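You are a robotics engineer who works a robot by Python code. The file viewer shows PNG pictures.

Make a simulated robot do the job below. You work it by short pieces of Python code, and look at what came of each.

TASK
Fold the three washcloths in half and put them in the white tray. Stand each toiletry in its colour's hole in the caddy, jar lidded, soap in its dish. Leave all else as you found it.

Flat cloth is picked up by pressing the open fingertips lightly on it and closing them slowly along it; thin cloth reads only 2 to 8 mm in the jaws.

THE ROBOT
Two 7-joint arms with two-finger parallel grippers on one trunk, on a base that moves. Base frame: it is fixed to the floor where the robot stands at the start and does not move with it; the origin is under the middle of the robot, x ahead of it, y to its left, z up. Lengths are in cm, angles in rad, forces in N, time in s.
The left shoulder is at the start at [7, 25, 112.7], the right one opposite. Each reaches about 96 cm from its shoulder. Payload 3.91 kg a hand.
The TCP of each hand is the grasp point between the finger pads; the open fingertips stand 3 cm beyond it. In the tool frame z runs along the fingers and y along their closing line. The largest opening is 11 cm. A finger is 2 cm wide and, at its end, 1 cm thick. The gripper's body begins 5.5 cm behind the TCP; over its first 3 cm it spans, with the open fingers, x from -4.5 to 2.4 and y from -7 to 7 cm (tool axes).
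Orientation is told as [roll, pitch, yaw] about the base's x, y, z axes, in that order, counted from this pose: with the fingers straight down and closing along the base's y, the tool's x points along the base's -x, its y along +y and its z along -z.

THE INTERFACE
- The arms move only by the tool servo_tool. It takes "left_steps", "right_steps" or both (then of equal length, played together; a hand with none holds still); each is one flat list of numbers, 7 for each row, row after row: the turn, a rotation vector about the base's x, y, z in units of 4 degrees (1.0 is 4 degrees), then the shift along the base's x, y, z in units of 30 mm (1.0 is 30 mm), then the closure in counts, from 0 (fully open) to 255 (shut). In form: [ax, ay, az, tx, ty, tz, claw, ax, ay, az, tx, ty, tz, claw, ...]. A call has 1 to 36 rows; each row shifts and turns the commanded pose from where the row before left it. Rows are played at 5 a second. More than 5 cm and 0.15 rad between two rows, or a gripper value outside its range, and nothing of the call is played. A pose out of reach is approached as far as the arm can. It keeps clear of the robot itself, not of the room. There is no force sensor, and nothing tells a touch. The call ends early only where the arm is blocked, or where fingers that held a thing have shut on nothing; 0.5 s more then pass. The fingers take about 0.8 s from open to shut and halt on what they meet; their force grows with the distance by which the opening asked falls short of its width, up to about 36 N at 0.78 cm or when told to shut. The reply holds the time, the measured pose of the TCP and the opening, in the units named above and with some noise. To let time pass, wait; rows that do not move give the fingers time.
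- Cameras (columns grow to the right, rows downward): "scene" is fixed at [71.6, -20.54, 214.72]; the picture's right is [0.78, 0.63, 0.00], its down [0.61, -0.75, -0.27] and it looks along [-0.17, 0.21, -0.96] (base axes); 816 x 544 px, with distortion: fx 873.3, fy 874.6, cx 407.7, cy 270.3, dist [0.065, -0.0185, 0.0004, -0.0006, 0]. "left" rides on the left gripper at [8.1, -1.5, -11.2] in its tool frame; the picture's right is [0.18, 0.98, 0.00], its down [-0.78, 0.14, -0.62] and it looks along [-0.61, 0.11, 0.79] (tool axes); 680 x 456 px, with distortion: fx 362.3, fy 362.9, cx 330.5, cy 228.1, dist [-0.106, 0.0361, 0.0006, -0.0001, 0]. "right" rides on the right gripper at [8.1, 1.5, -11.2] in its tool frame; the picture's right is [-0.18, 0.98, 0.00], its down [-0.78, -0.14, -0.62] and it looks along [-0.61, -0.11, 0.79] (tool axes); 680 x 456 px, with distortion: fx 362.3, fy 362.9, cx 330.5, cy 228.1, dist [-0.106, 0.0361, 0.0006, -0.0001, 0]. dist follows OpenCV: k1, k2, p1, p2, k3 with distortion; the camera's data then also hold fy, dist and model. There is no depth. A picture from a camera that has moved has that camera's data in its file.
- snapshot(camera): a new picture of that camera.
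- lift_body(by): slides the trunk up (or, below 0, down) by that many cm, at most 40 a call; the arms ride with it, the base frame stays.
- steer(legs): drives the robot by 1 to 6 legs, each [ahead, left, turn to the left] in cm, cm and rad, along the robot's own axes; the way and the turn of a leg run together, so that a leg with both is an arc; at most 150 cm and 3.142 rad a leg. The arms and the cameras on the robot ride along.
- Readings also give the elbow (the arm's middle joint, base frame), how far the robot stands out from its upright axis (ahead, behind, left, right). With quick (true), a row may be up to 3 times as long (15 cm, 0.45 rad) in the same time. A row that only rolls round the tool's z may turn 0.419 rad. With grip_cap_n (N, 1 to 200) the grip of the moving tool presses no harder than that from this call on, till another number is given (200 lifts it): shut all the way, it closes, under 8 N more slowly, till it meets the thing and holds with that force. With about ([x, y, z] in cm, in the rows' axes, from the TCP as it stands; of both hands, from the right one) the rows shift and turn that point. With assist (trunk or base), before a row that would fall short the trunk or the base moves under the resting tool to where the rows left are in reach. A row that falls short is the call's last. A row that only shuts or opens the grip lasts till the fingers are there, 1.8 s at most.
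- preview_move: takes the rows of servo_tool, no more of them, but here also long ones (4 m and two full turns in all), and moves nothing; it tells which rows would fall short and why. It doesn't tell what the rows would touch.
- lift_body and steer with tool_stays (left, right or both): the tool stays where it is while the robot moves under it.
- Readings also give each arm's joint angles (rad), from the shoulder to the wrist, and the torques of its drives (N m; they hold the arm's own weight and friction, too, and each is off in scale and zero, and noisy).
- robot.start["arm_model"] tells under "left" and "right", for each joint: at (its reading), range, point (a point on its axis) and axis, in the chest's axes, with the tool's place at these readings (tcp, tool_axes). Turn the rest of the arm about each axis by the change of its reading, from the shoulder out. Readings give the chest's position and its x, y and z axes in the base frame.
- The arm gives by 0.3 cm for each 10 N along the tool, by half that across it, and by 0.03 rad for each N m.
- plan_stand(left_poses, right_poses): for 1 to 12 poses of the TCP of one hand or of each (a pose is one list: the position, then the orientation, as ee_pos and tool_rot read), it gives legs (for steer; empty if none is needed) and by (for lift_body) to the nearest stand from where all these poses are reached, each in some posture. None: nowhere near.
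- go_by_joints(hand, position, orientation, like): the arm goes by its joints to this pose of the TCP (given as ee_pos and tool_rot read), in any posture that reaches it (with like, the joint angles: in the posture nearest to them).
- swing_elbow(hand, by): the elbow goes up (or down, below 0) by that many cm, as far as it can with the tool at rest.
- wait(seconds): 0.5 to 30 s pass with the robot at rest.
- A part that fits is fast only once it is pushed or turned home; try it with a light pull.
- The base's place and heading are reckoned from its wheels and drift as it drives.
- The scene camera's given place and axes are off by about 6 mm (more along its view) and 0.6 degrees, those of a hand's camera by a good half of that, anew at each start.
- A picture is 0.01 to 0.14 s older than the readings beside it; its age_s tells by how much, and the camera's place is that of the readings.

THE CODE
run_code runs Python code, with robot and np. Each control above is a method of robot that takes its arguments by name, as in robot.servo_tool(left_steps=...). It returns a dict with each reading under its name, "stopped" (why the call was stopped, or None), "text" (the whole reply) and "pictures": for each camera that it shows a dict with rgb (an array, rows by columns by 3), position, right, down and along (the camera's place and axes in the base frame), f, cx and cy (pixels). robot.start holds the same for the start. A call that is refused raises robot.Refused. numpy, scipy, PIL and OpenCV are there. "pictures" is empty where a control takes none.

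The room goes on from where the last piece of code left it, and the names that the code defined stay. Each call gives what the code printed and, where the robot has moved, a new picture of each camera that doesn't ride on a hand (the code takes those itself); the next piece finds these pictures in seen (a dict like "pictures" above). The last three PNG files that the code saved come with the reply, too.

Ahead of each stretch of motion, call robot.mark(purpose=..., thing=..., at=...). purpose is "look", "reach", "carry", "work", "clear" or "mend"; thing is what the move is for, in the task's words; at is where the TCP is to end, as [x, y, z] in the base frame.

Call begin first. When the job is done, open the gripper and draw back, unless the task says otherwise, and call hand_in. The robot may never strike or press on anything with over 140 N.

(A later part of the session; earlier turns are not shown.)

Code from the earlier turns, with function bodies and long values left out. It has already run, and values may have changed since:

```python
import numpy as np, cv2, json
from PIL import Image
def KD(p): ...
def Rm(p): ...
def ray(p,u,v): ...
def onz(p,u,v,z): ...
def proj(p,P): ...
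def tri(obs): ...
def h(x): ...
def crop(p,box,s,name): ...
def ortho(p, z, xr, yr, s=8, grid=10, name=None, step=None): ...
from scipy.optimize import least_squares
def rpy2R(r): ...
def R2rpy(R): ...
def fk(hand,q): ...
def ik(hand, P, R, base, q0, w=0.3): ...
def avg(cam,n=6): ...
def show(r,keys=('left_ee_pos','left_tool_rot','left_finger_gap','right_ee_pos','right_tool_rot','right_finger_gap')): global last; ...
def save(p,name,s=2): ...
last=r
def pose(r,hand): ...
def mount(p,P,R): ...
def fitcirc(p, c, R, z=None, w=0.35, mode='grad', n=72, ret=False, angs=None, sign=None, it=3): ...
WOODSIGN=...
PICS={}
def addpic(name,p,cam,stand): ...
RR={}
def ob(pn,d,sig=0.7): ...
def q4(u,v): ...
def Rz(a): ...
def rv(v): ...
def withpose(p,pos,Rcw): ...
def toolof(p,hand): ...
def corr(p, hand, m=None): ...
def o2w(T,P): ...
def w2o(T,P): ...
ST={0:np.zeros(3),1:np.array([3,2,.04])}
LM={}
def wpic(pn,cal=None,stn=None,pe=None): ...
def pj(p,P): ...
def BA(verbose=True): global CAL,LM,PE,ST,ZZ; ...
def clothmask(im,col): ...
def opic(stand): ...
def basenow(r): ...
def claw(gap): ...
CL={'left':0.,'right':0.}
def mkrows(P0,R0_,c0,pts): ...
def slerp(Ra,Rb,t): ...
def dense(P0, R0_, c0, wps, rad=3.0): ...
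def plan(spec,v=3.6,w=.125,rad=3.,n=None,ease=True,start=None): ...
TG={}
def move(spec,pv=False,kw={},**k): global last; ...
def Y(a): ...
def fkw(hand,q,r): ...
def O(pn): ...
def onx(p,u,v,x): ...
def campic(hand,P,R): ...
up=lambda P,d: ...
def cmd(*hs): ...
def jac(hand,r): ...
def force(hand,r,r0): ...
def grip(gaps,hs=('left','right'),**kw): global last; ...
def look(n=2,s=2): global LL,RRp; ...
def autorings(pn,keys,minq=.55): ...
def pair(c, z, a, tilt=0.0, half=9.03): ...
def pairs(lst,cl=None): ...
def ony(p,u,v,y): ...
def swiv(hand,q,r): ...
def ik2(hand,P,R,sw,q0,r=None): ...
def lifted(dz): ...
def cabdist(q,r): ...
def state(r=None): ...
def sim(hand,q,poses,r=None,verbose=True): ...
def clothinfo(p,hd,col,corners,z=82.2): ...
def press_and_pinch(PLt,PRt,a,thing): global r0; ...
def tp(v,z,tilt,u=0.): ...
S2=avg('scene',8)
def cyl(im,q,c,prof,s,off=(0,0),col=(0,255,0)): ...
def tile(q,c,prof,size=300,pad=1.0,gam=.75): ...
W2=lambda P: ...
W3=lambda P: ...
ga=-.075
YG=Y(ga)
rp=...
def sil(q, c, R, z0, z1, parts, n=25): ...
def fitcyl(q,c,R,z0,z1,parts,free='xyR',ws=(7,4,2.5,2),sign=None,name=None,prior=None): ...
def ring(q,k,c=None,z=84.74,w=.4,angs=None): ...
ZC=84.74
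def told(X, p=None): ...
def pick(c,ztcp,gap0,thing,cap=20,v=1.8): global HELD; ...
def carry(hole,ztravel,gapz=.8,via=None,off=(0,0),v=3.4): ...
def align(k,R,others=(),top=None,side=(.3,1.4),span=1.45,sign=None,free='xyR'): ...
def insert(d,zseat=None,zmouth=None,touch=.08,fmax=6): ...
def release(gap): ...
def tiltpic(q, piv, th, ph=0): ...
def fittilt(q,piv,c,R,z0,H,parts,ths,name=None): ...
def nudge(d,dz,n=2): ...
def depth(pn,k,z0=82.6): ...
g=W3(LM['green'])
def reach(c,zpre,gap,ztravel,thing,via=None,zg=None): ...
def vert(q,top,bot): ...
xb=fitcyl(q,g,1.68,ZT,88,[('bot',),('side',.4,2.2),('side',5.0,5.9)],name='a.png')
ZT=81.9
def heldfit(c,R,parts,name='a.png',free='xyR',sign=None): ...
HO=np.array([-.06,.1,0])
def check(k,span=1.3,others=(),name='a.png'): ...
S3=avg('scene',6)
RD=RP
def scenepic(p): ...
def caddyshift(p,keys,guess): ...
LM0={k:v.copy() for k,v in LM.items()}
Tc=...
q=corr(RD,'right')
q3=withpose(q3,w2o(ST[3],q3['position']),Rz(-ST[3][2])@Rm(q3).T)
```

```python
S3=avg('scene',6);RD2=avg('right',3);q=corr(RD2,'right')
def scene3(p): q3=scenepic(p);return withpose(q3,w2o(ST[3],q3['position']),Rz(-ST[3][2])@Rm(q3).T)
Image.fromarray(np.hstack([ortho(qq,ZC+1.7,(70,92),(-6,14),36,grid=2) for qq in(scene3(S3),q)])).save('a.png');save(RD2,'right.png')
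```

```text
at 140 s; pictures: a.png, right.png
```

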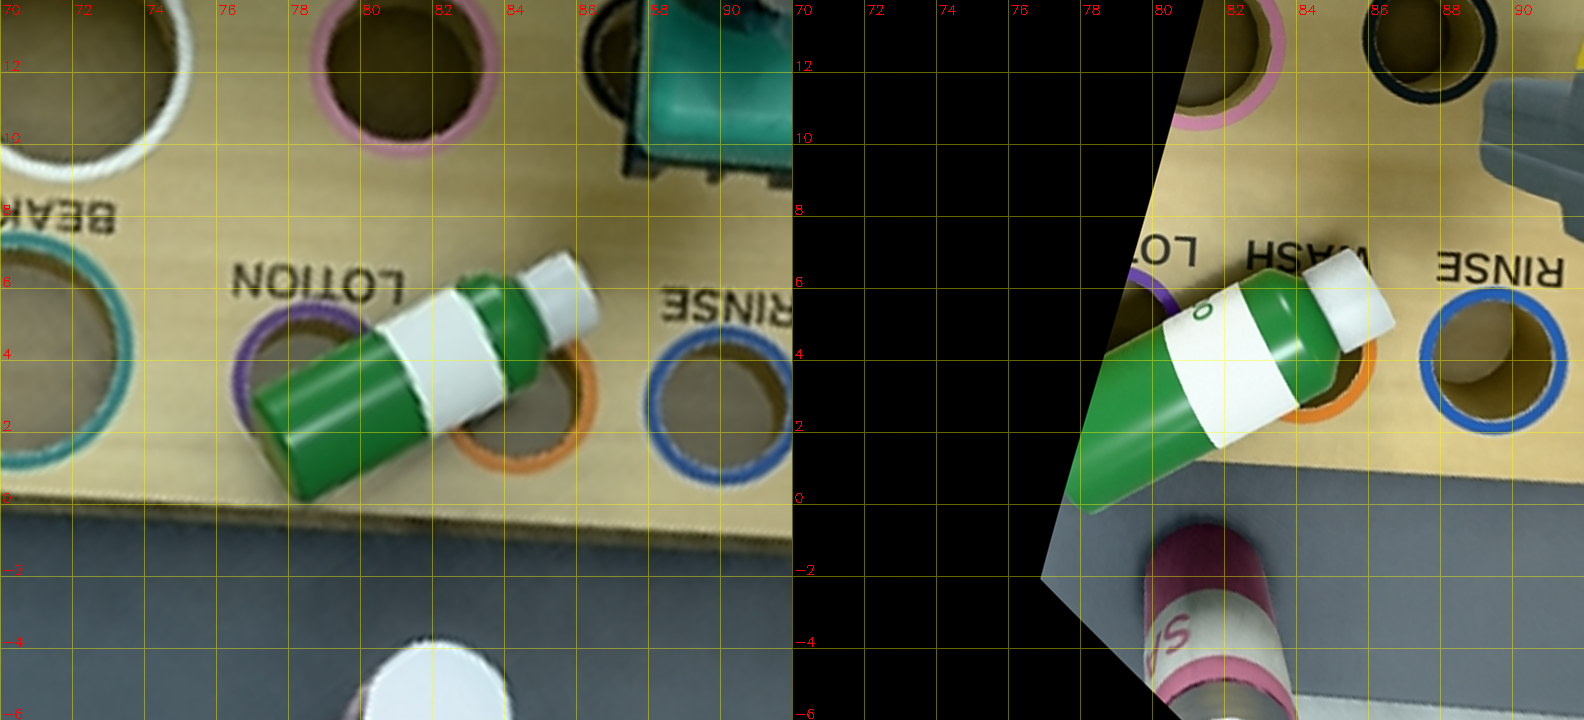

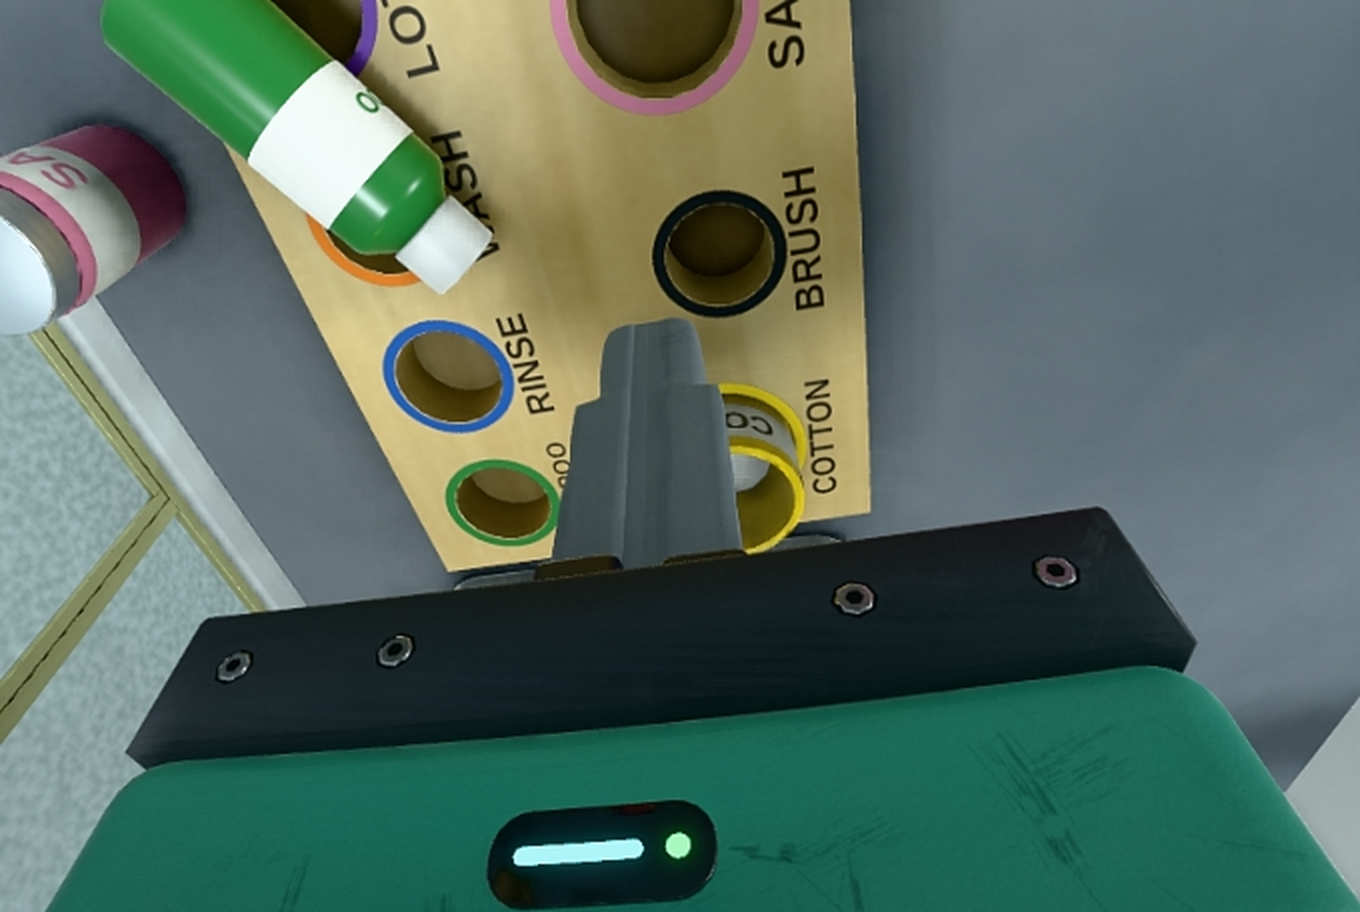

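```python
ua=np.radians(28.5);U=np.array([np.cos(ua),np.sin(ua),0]);Nn=np.array([-np.sin(ua),np.cos(ua),0])
Bm=np.array([77.8,1.45,ZC+1.7]);G=Bm+4.8*U
RP1=rv(np.radians(45)*Nn)@Y(ua);print('tool z',RP1[:,2],'x',RP1[:,0])
TCP1=G-1.9*RP1[:,2];PRE=TCP1-5.0*RP1[:,2]+[0,0,.5]
def upr(a): return rv(-np.radians(45)*np.array([-np.sin(a),np.cos(a),0]))@Y(a)
for a in(ua,ga,-.6):
    print('yaw',a)
    seq=[(PRE+[0,0,2],RP1),(TCP1,RP1),(TCP1+[0,0,6],RP1),(np.array([85,18,96.]),Y((a+ua)/2)),(np.array([84,28,91.]),upr(a)),(np.array([84,28,88.]),upr(a)),(np.array([84.5,28,87.6]),Y(a))]
    sim('right',last['right_joint angles'],seq)
```

```text
tool z [-0.62 -0.34 -0.71] x [-0.62 -0.34  0.71]
yaw 0.49741883681838395
right [86.31  6.07 93.82] q [ 1.25 -0.17 -2.12  1.24  0.96 -1.68 -0.52] sw 14 elbow [ 67.43  18.44 127.17] cab 99
right [83.2   4.38 87.78] q [ 1.16 -0.15 -2.18  1.1   0.91 -1.56 -0.57] sw 15 elbow [ 67.08  19.75 123.87] cab 99
right [83.2   4.38 93.78] q [ 1.27 -0.11 -2.13  1.26  0.95 -1.65 -0.55] sw 16 elbow [ 65.06  18.02 127.83] cab 99
right [85. 18. 96.] q [ 1.21  0.29 -1.88  1.81  1.12 -1.28 -0.53] sw 0 elbow [ 49.87  20.88 126.46] cab 99
right [84. 28. 91.] q [ 0.88  0.6  -1.75  1.81  1.63 -0.76 -1.23] sw -6 elbow [ 39.61  32.13 118.6 ] cab 99
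right [84. 28. 88.] q [ 0.84  0.57 -1.75  1.74  1.64 -0.74 -1.3 ] sw -7 elbow [ 40.51  32.6  117.19] cab 99
right [84.5 28.  87.6] q [ 1.    0.3  -1.97  1.87  0.84 -1.27 -0.37] sw -8 elbow [ 49.7   25.   118.99] cab 99
yaw -0.075
right [86.31  6.07 93.82] q [ 1.25 -0.17 -2.12  1.24  0.96 -1.68 -0.52] sw 14 elbow [ 67.43  18.44 127.17] cab 99
right [83.2   4.38 87.78] q [ 1.16 -0.15 -2.18  1.1   0.91 -1.56 -0.57] sw 15 elbow [ 67.08  19.75 123.87] cab 99
right [83.2   4.38 93.78] q [ 1.27 -0.11 -2.13  1.26  0.95 -1.65 -0.55] sw 16 elbow [ 65.06  18.02 127.83] cab 99
right [85. 18. 96.] q [ 1.17  0.3  -1.83  1.81  1.1  -1.32 -0.26] sw -4 elbow [ 49.52  21.61 125.07] cab 99
right [84. 28. 91.] q [ 0.76  0.7  -1.74  1.98  0.86 -0.48 -0.24] sw -10 elbow [ 36.74  36.78 117.34] cab 99
right [84. 28. 88.] q [ 0.74  0.67 -1.77  1.9   0.87 -0.42 -0.27] sw -9 elbow [ 37.6   36.78 116.4 ] cab 99
right [84.5 28.  87.6] q [ 0.84  0.35 -1.79  1.87  0.76 -1.39  0.08] sw -20 elbow [ 48.36  29.19 114.7 ] cab 99
yaw -0.6
right [86.31  6.07 93.82] q [ 1.25 -0.17 -2.12  1.24  0.96 -1.68 -0.52] sw 14 elbow [ 67.43  18.44 127.17] cab 99
right [83.2   4.38 87.78] q [ 1.16 -0.15 -2.18  1.1   0.91 -1.56 -0.57] sw 15 elbow [ 67.08  19.75 123.87] cab 99
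right [83.2   4.38 93.78] q [ 1.27 -0.11 -2.13  1.26  0.95 -1.65 -0.55] sw 16 elbow [ 65.06  18.02 127.83] cab 99
right [85. 18. 96.] q [ 1.13  0.31 -1.79  1.81  1.07 -1.36 -0.02] sw -6 elbow [ 49.27  22.3  123.84] cab 99
right [84. 28. 91.] q [ 0.51  0.69 -1.59  2.08  0.04 -0.71  0.66] sw -27 elbow [ 37.55  43.05 112.6 ] cab 99
right [84. 28. 88.] q [ 0.47  0.68 -1.59  2.    0.01 -0.65  0.67] sw -27 elbow [ 38.25  43.72 111.69] cab 99
right [84.5 28.  87.6] q [ 0.75  0.36 -1.69  1.87  0.71 -1.45  0.54] sw -26 elbow [ 48.11  31.5  112.63] cab 99
at 140 s; pictures: none, as the robot has not moved
```

```python
robot.mark(purpose='mend',thing='green shampoo bottle',at=[float(v) for v in TCP1])
spec={'right':[(PRE+[.3,.3,1.5],RP1,claw(7)),(PRE,RP1,claw(7))]}
r=move(spec,pv=True,v=[3,1.5],w=.14)
if 'every row' in r['text']:
    r=move(spec,v=[3,1.5],w=.14);rp(3);q=corr(RP,'right')
    im=ortho(q,ZC+1.7,(72,90),(-4,12),50,grid=1)
    Image.fromarray(im).save('a.png')
    for k in('lotion','beaker','salts'):ring(q,k)
```

```text
10 rows every row is in reach
right 10 rows t 142.9 at [86.13  6.   91.79] err [-0.18 -0.07 -0.03] rot err [ 0.27 -0.07 -0.23] gap 6.99 stopped None
{"right joints allow a turn about the tool's z of": [4.189, -2.443]}
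ring lotion [78.62  3.74 84.74] moved [-0.16  0.02] R 2.233 ratio 1.0094 inl 0.5
ring beaker [70.3   4.62 84.74] moved [-0.13  0.01] R 3.329 ratio 1.0005 inl 0.46
ring salts [81.2  12.7  84.74] moved [-0.22  0.  ] R 2.637 ratio 0.9975 inl 0.67
at 143 s; pictures: scene, right.png, a.png
```

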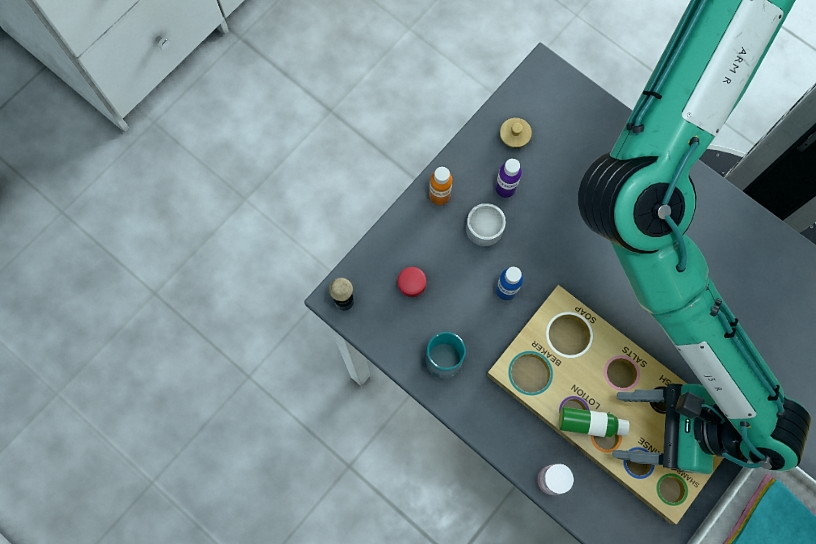

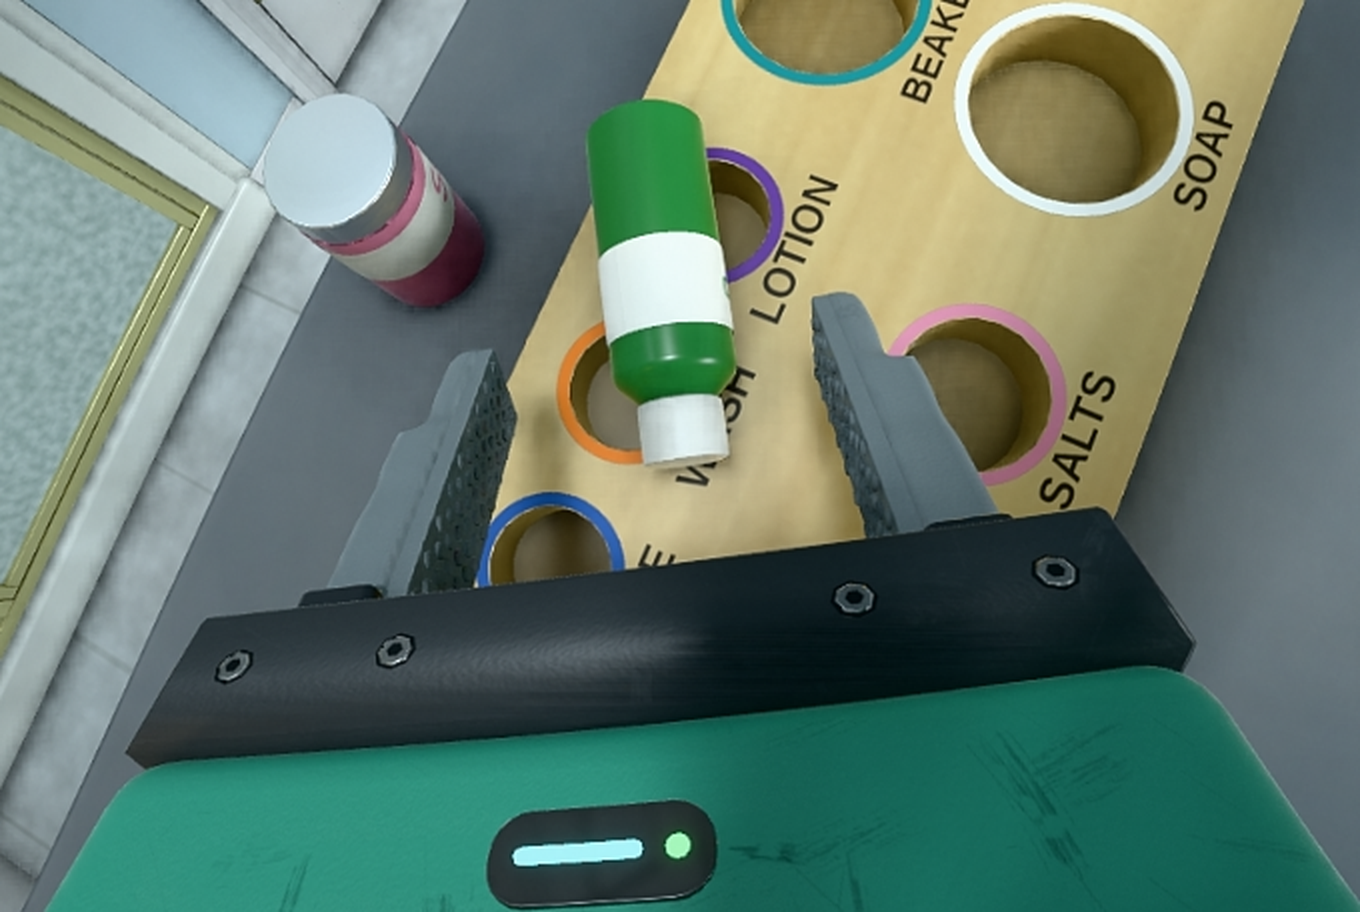

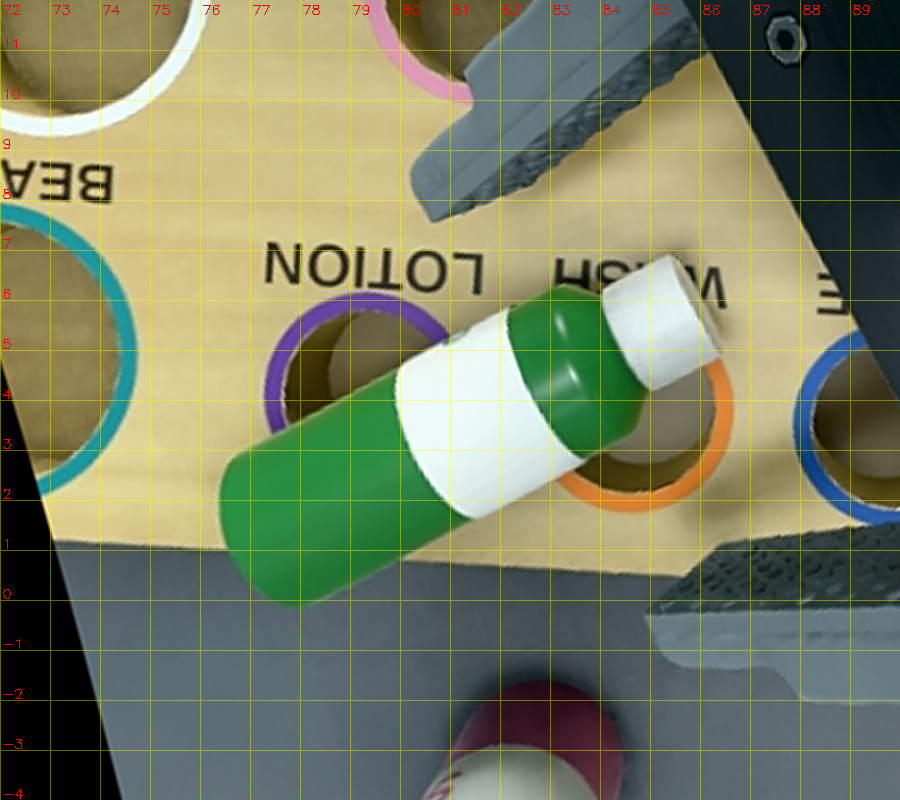

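```python
dT=np.array(last['right_ee_pos'])-toolof(RP,'right')[0];print(dT)
Bm=np.array([77.45,1.37,ZC+1.7]);G=Bm+4.8*U;TCP1=G-1.85*RP1[:,2]+dT
r0=last
r=move({'right':[(TCP1,RP1,claw(6))]},v=1.5);print(force('right',r,r0))
r=grip([0],hs=('right',),grip_cap_n=200);PG=rp(2,'a.png');r0=last
if 3.0<r['right_finger_gap']<3.6:
    r=move({'right':[(up(TCP1,2),RP1)]},v=1.2,start=cmd('right'));print(force('right',r,r0));rp(2)
```

```text
[-0.    0.12  0.04]
right 5 rows t 144.3 at [82.71  4.44 87.79] err [-0.11  0.03 -0.  ] rot err [-0.42  0.01  0.17] gap 6.1 stopped None
{"right joints allow a turn about the tool's z of": [4.189, -2.443]}
[ 1.17 -0.52 -1.06]
right t 145.3 at [82.76, 4.47, 87.79] gap 3.29 stopped None
right 3 rows t 146.1 at [82.82  4.45 89.8 ] err [0.   0.04 0.01] rot err [-0.22 -0.02  0.24] gap 3.27 stopped None
{"right joints allow a turn about the tool's z of": [4.363, -2.443]}
[ 0.67 -0.55 -0.57]
at 146 s; pictures: scene, a.png, right.png
```

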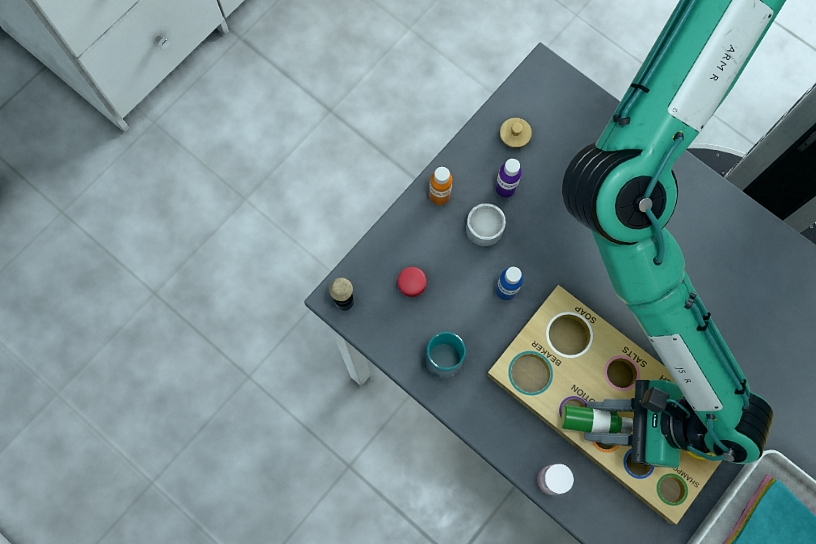

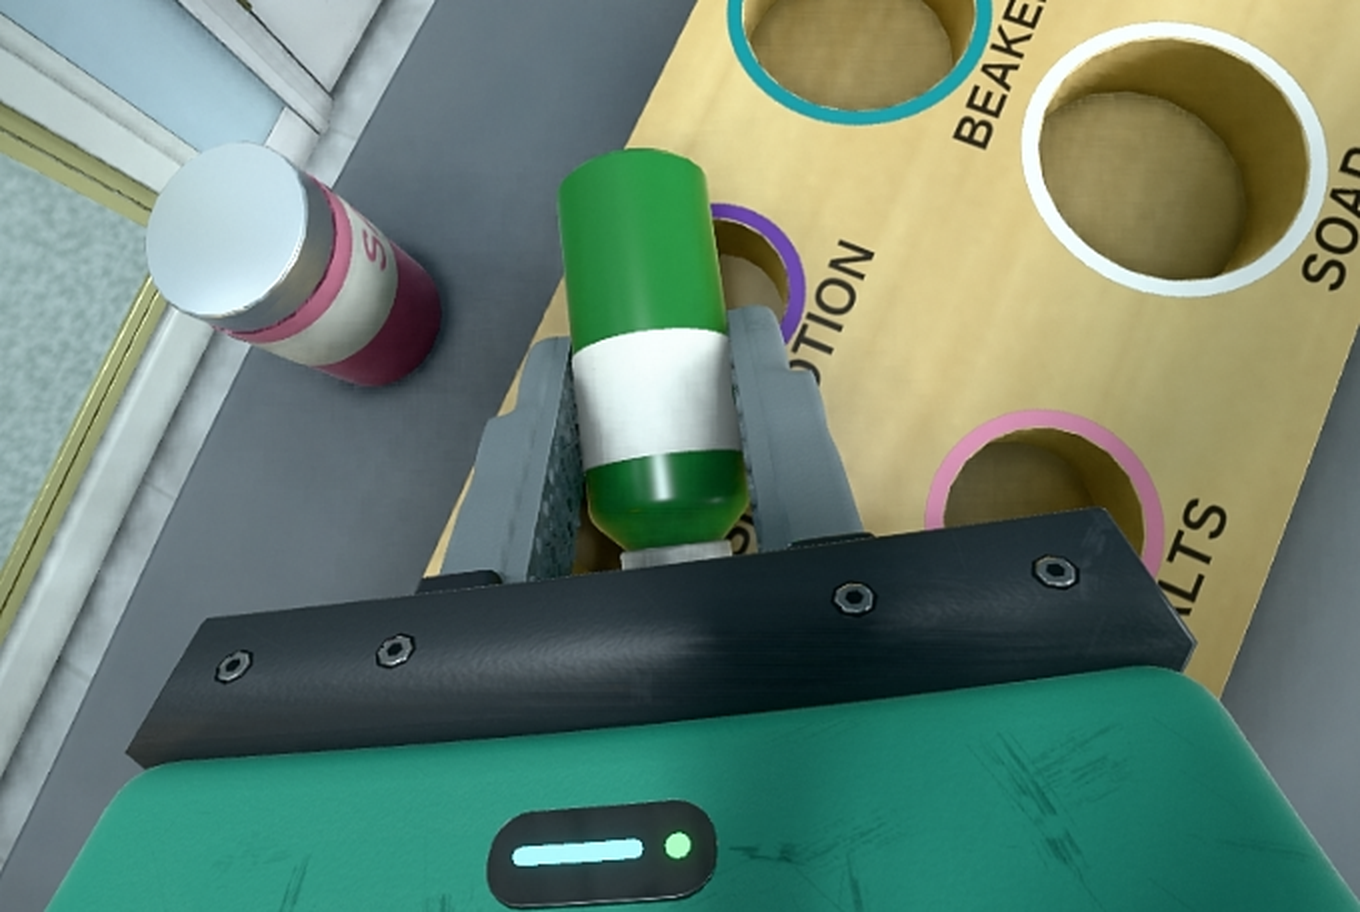

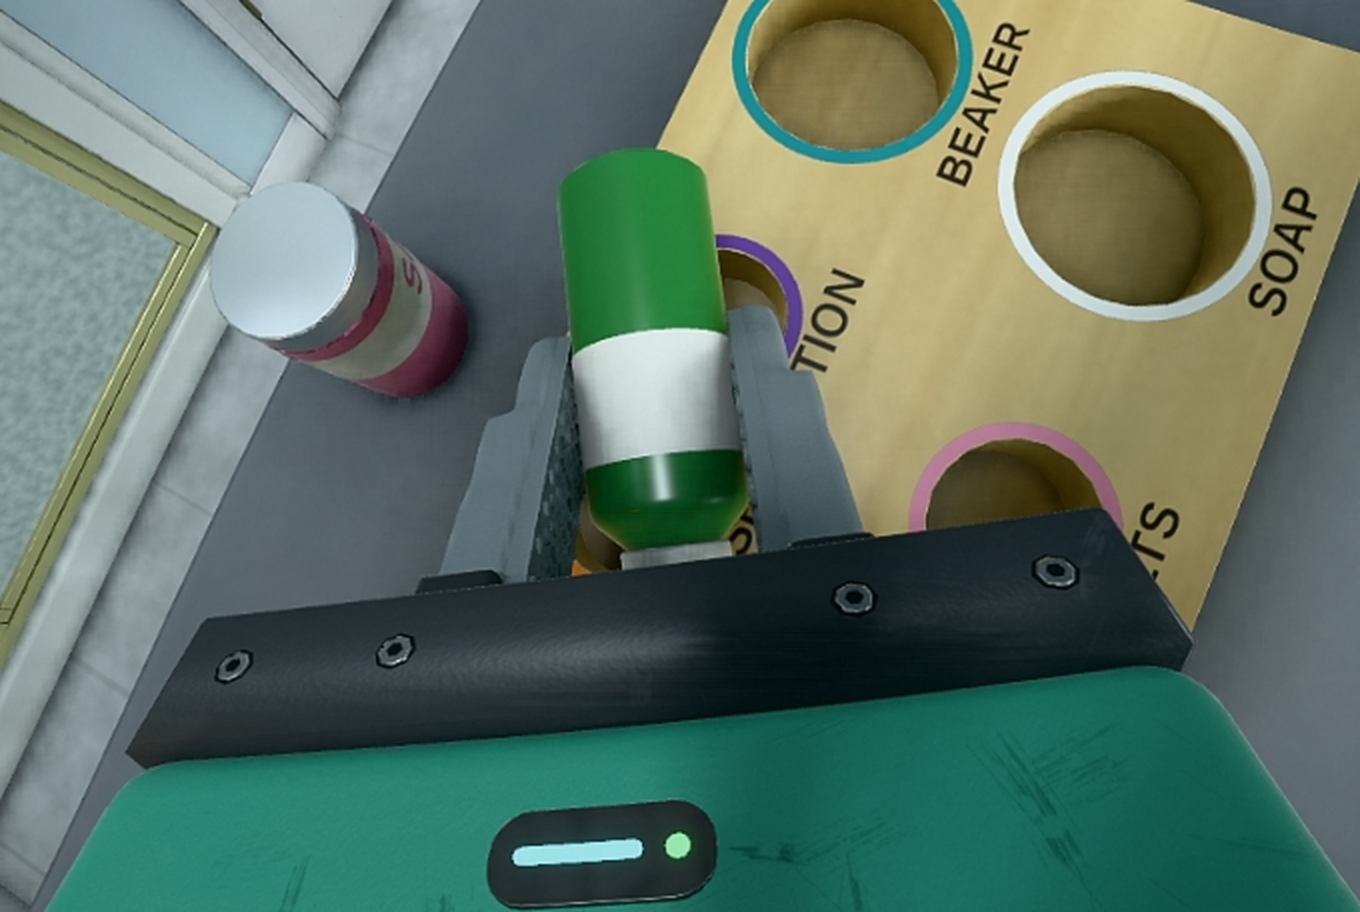

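```python
P,Rt=toolof(PG,'right');bt=Rt.T@(Bm-P);ax=Rt.T@U;print(bt,ax)
RU=upr(ua);dTt=Rt.T@dT
spot=np.array([86,30.,ZT]);PU=spot+[0,0,.55]-RU@bt+RU@dTt;print(PU,RU@ax)
spec={'right':[([83.3,7,94],rv(np.radians(35)*Nn)@Y(ua)),([84.3,24,94],rv(np.radians(-30)*Nn)@Y(ua)),(up(PU,2.2),RU),(PU,RU)]}
r=move(spec,pv=True,v=[2.2,2.6,2,1.2],w=.12,start=cmd('right'))
if 'every row' in r['text']:
    robot.mark(purpose='mend',thing='green shampoo bottle',at=[float(v) for v in PU])
    r=move(spec,v=[2.2,2.6,2,1.2],w=.12,start=cmd('right'));state();rp(3)
    q=corr(RP,'right');P,Rt=toolof(RP,'right');B=P+Rt@bt;print(B,Rt@ax)
    x=fitcyl(q,B,1.69,B[2],B[2]+7,[('bot',),('side',.3,3.5)],free='xyb',ws=(5,3,2),name='a.png')
```

```text
[ 3.4  -0.06  5.23] [-0.71 -0.   -0.71]
[84.75 29.51 88.61] [-0. -0.  1.]
18 rows every row is in reach
right 18 rows t 150.6 at [84.66 29.56 88.7 ] err [-0.09  0.05  0.09] rot err [-0.16  0.13 -0.28] gap 3.27 stopped None
{"right joints allow a turn about the tool's z of": [4.189, -1.745]}
qL [-0.25  0.29  0.26  2.25  0.38 -1.89 -1.56] elbow [125.61, 56.9, 103.21] swivel -65 cab 29.2 | qR [ 0.84  0.58 -1.77  1.8   1.57 -0.72 -1.21] [40.3, 32.81, 117.29] chest [88.69, 59.92, 140.62] [88.81, 60.5, -1.678]
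[85.82 29.98 82.52] [0. 0. 1.]
fit {'x': 86.031, 'y': 30.132, 'R': 1.69, 'b': 82.613, 't': 89.522} inliers 48 / 49 rms 0.2
at 151 s; pictures: scene, right.png, a.png
```

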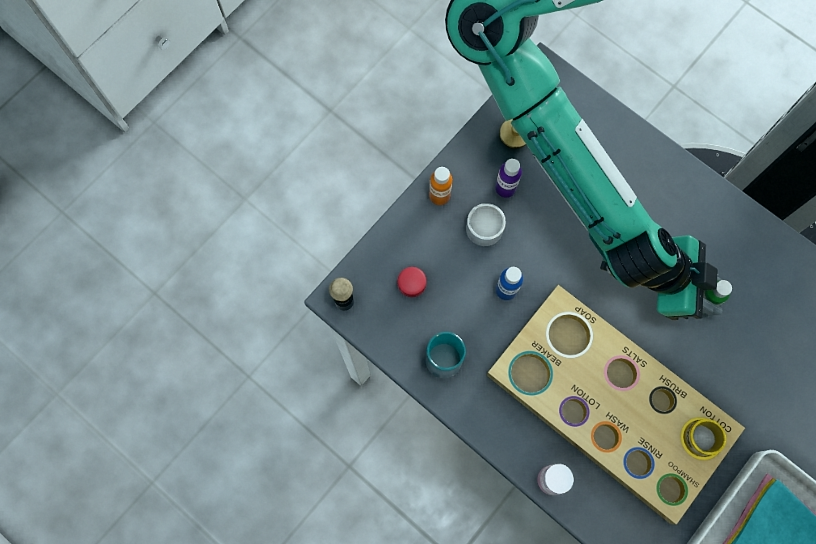

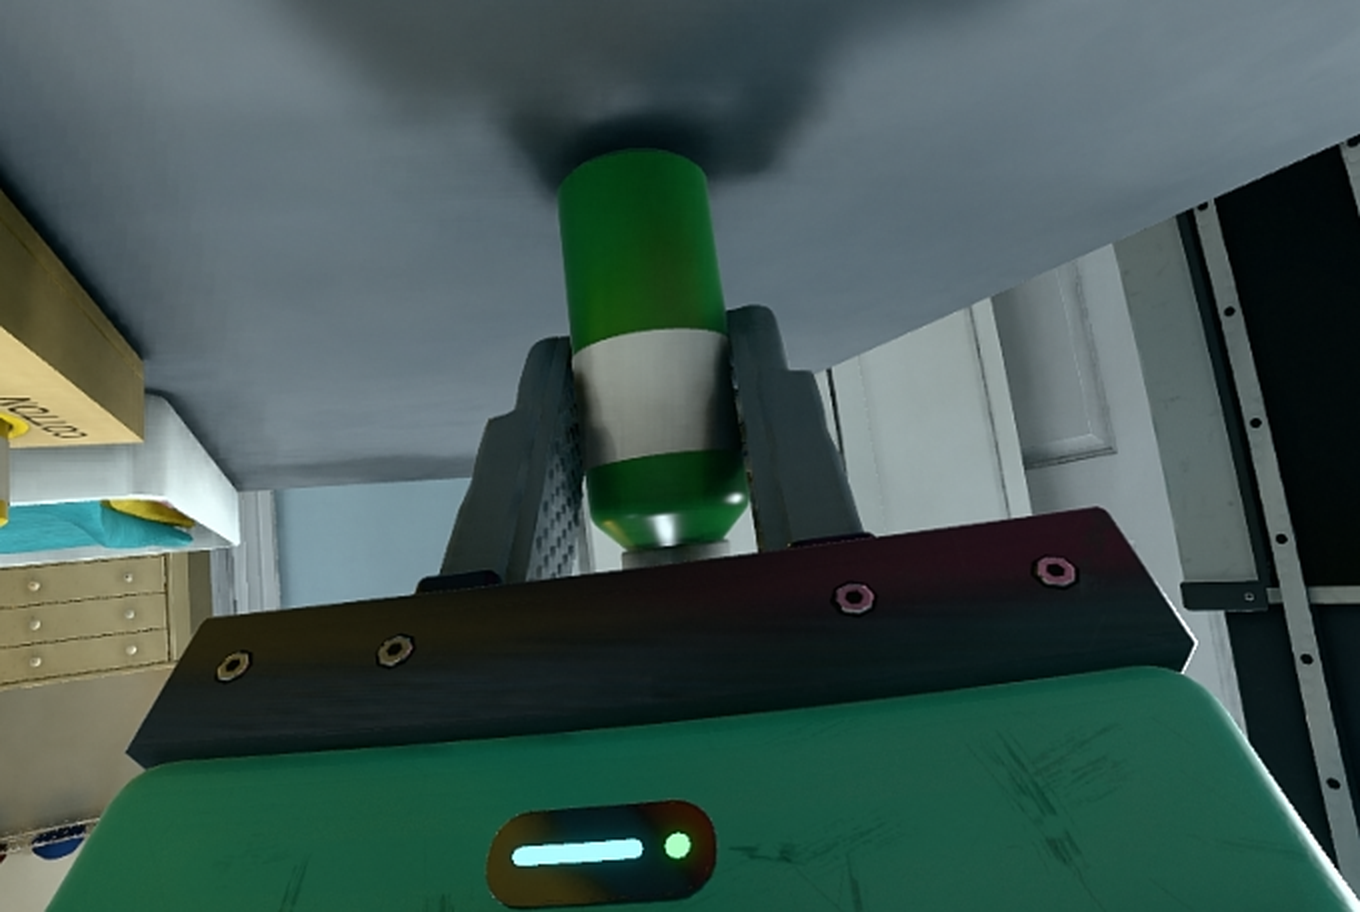

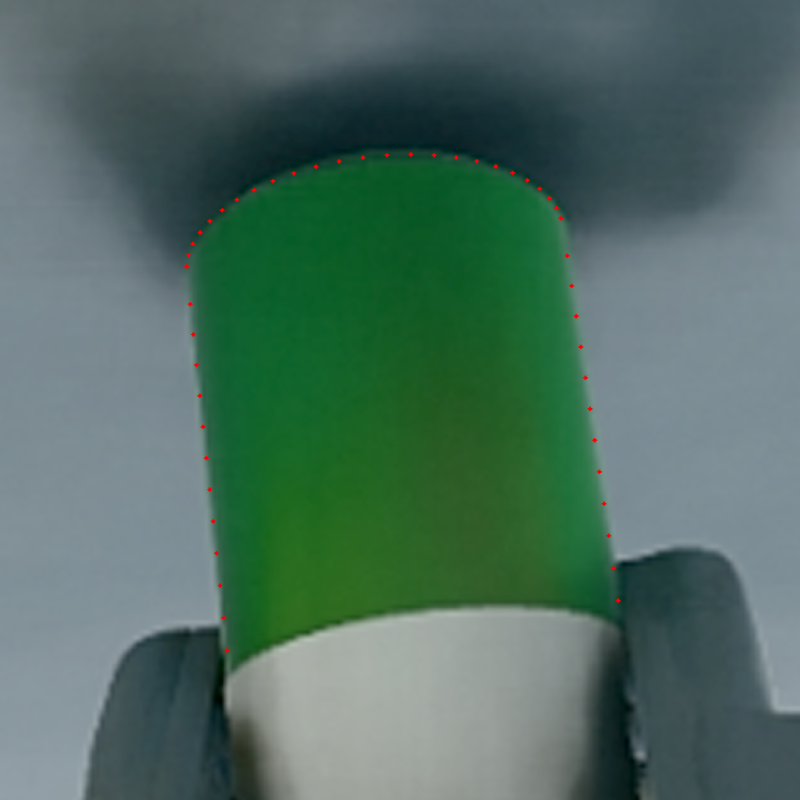

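```python
r0=last
r=nudge([0,0],-.75,n=3);f=force('right',r,r0);print(f)
if f[2]<2 and r['right_ee_pos'][2]-TG['right'][0][2]<.13:
    r=nudge([0,0],-.2,n=1);f=force('right',r,r0);print(f)
q=corr(rp(2),'right');P,Rt=toolof(RP,'right');B=P+Rt@bt;print('bottom',B)
if f[2]>2 or r['right_ee_pos'][2]-TG['right'][0][2]>.13:
    release(6.5)
    Pv=told([B[0]+.1,B[1]+.08,87.6])
    r=move({'right':[(Pv,Y(ua),claw(6.5))]},v=1,w=.12,start=cmd('right'));rp(3);q=corr(RP,'right')
    x=fitcyl(q,Pv,1.69,ZT,ZT+7,[('bot',),('side',.3,3.5)],free='xyR',name='a.png');print(toolof(RP,'right')[0])
```

```text
right 3 rows t 151.6 at [84.67 29.54 87.96] err [-0.08  0.03  0.1 ] rot err [-0.11  0.03 -0.16] gap 3.27 stopped None
{"right joints allow a turn about the tool's z of": [5.061, -1.745]}
[-0.4  -0.72  2.19]
bottom [85.87 29.98 81.78]
right t 152.4 at [84.69, 29.6, 87.86] gap 6.46 stopped None
right 8 rows t 154.3 at [85.99 30.21 87.74] err [0.02 0.02 0.07] rot err [-0.35 -0.19 -0.08] gap 6.46 stopped None
{"right joints allow a turn about the tool's z of": [4.538, -3.142]}
fit {'x': 85.742, 'y': 30.019, 'R': 1.701, 'b': 81.9, 't': 88.9} inliers 48 / 49 rms 0.05
[86.   30.09 87.69]
at 154 s; pictures: scene, right.png, a.png
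```

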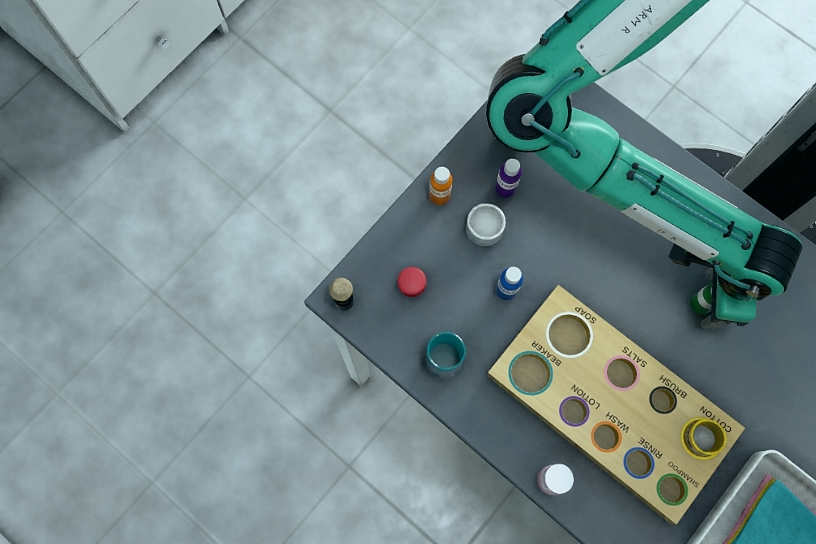

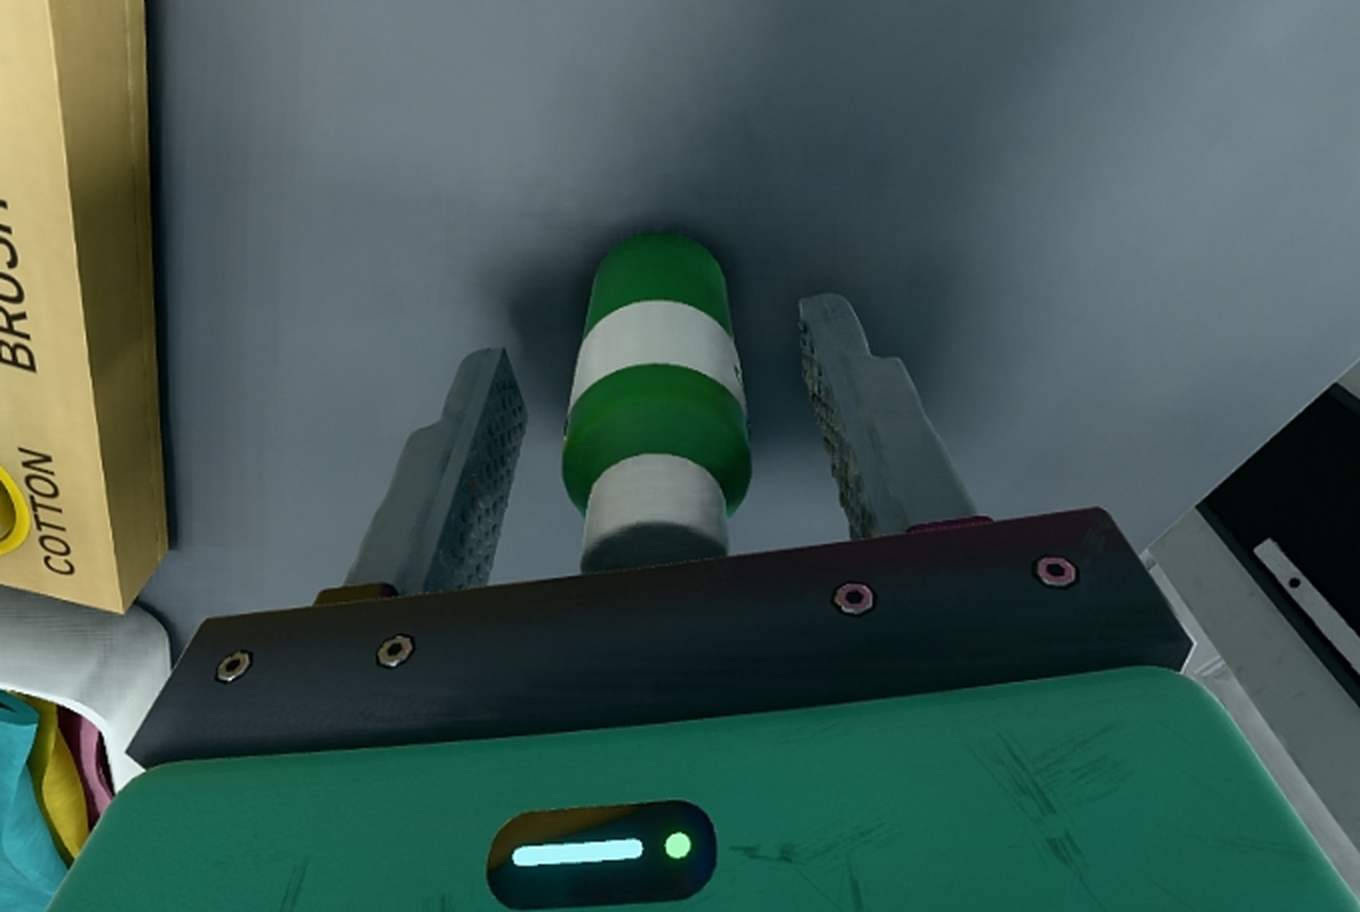

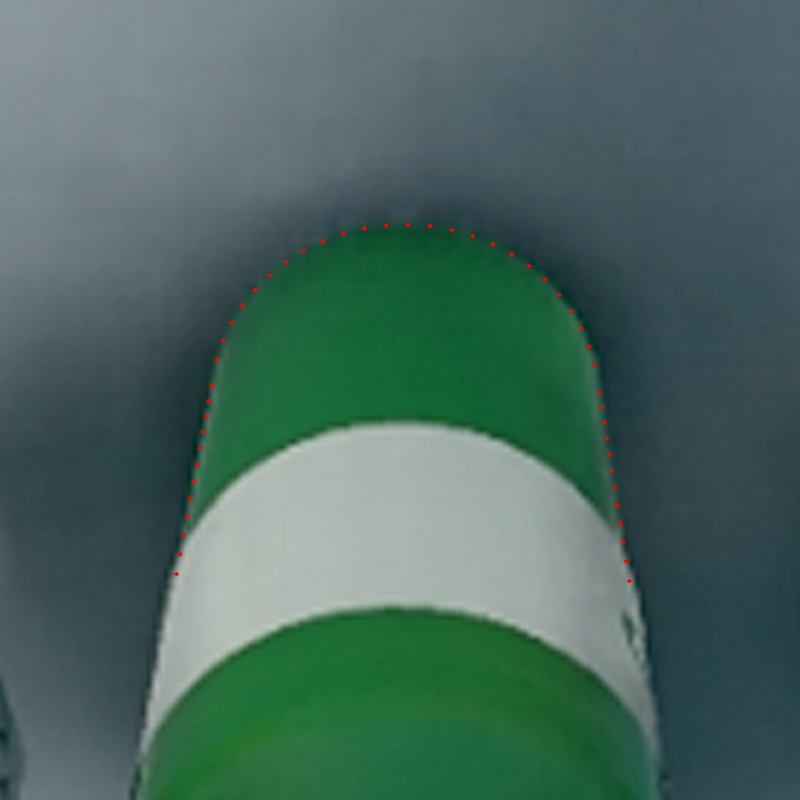

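```python
dT=np.array(last['right_ee_pos'])-toolof(RP,'right')[0]
Pv=np.array([x['x'],x['y'],89.3])+dT
r=move({'right':[(Pv,Y(ua),claw(5))]},v=1,start=cmd('right'))
r=grip([0],hs=('right',));p=rp(3);HELD=dict(d=toolof(p,'right')[0][2]-ZT,p=p,gap=r['right_finger_gap'])
x=heldfit((x['x'],x['y']),1.7,[('bot',),('side',.3,3.2)],name='b.png');print(HELD['b'])
def slip():
    q=corr(RP,'right');P,Rt=toolof(RP,'right');B=P+Rt@HELD['b']
    y=fitcyl(q,B,HELD['R'],B[2],B[2]+5,HELD.get('parts',[('bot',),('side',.3,3.2)]),free='xy',ws=(4,2));e=np.array([y['x'],y['y']])-B[:2];print('slip',e);return np.linalg.norm(e)
r=move({'right':[(up(Pv,4),Y(ua-.15)),([89,22,96],Y(.1))]},v=2.2,start=cmd('right'));rp(2);e=slip()
```

```text
right 3 rows t 155.2 at [85.76 30.12 89.35] err [ 0.03 -0.02 -0.  ] rot err [-0.25 -0.14 -0.08] gap 4.97 stopped None
{"right joints allow a turn about the tool's z of": [4.538, -3.142]}
right t 155.8 at [85.72, 30.14, 89.38] gap 3.29 stopped None
code47:4: RuntimeWarning: invalid value encountered in arccos
  v=q['position'][:2]-np.array(c[:2]);D=np.linalg.norm(v);a0=np.arctan2(v[1],v[0]);b=np.arccos(min(R/D,.999));A=[];Z=[]
fit {'x': 85.798, 'y': 29.998, 'R': 1.698, 'b': 81.9, 't': 86.9} inliers 47 / 49 rms 0.03
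off [ 0.08 -0.03]
[-0.05 -0.06  7.43]
right 7 rows t 157.7 at [88.98 21.99 96.06] err [-0.02 -0.01  0.06] rot err [-0.22 -0.14 -0.11] gap 3.29 stopped None
{"right joints allow a turn about the tool's z of": [4.014, -3.142]}
fit {'x': 89.043, 'y': 21.813, 'R': 1.698, 'b': 88.581, 't': 93.581} inliers 48 / 49 rms 0.04
slip [-0.01 -0.  ]
at 158 s; pictures: scene, b.png, right.png
```

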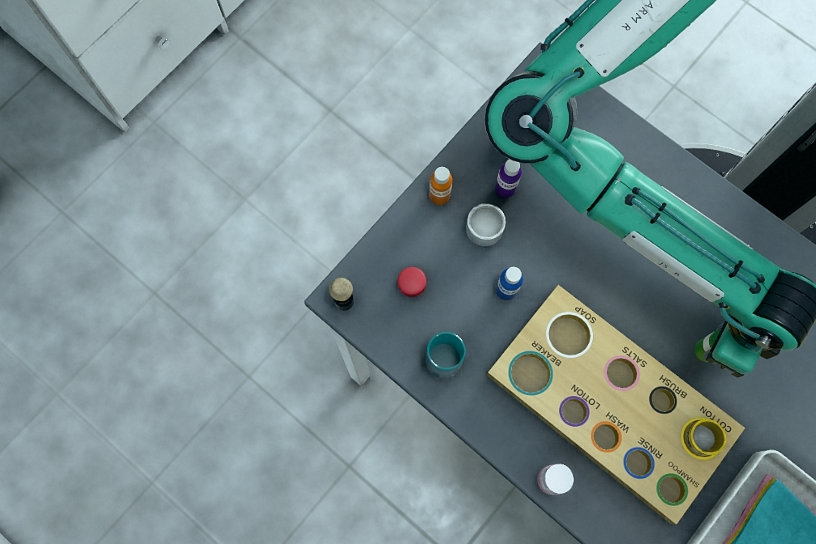

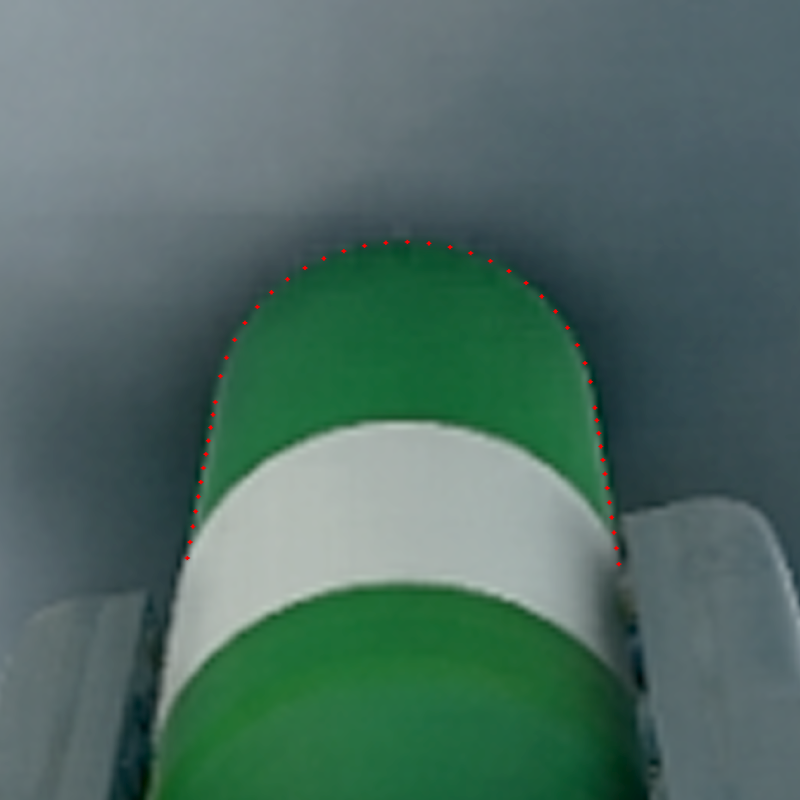

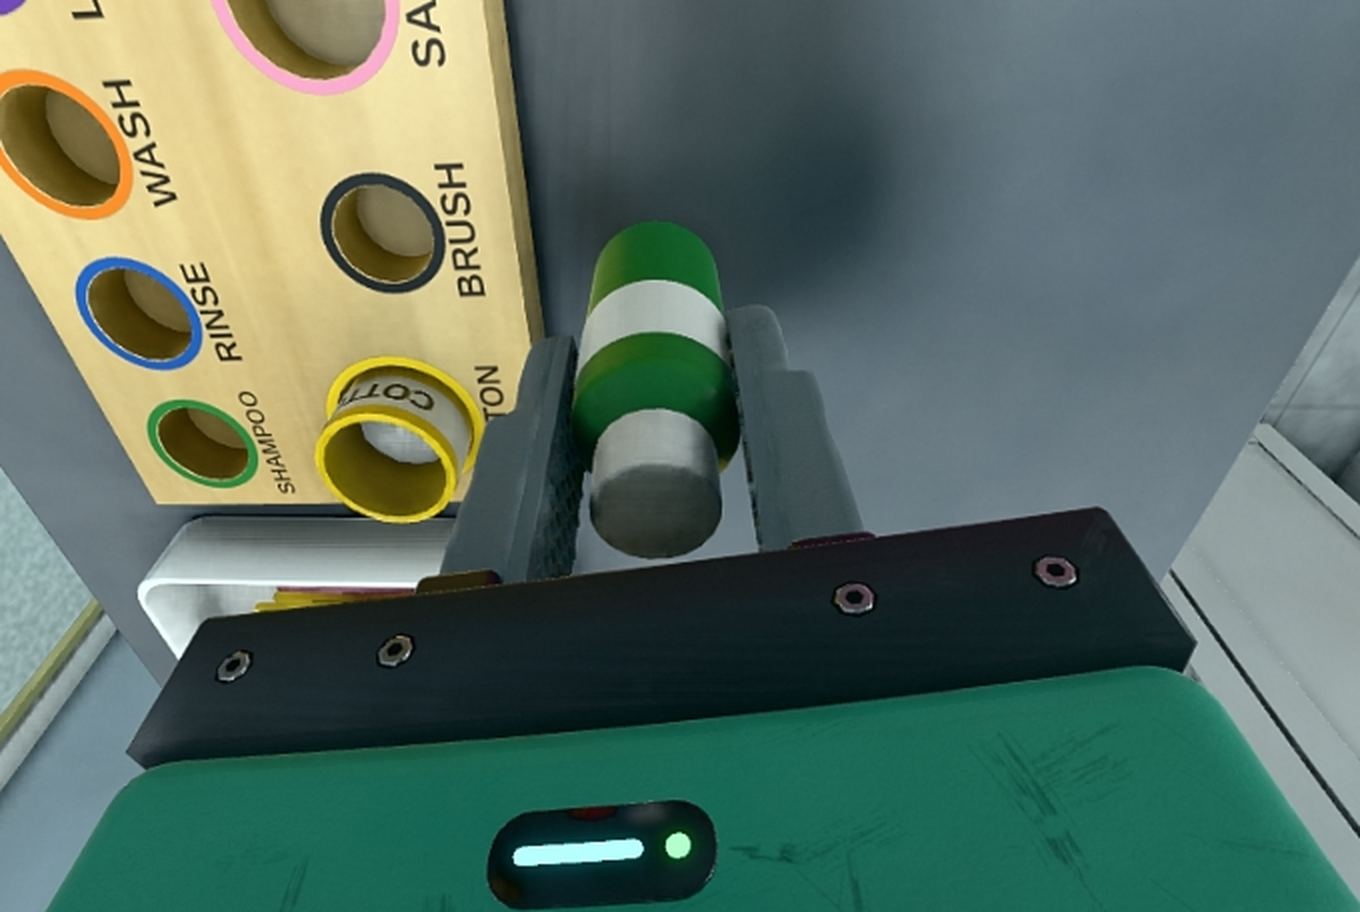

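```python
def hover(k,via,gapz=.45,v=2.6,hole=None,R=None):
    R=YG if R is None else R
    hole=W3(LM['h_'+k])+HO if hole is None else np.array(hole,float);H=told(hole+[0,0,gapz]-R@HELD['b'])
    w=[(np.array(x,float),R,None) for x in via];w+=[([H[0],H[1],max(H[2]+3,(via[-1][2] if via else 0)-1.5)],R,None),(H,R,None)]
    vs=[min(v,2.2)]+[v]*(len(w)-2)+[1.6]
    r=move({'right':w},pv=True,v=vs,rad=2.5,start=cmd('right'))
    if 'every row' in r['text']: r=move({'right':w},v=vs,rad=2.5,start=cmd('right'));rp(3)
    return r
HO=np.array([-.05,.09,0])
robot.mark(purpose='carry',thing='green shampoo bottle',at=[96.1,2.9,90])
r=hover('shampoo',[[90.5,8.5,96]]);d=check('shampoo',others=('rinse',))
```

```text
12 rows every row is in reach
right 12 rows t 161.1 at [96.05  3.07 92.72] err [-0.03  0.05  0.03] rot err [-0.39  0.14 -0.17] gap 3.29 stopped None
{"right joints allow a turn about the tool's z of": [3.665, -2.618]}
ring rinse [90.36  3.11 84.74] moved [-0.04  0.04] R 2.239 ratio 1.01 inl 0.65
ring shampoo [96.13  2.77 84.74] moved [ 0.   -0.06] R 2.241 ratio 1.0087 inl 1.0
bottom [96.09  2.84 85.23] -> shift [ 0.04 -0.06] with known radius [ 0.04 -0.06]
at 161 s; pictures: scene, right.png, a.png
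```

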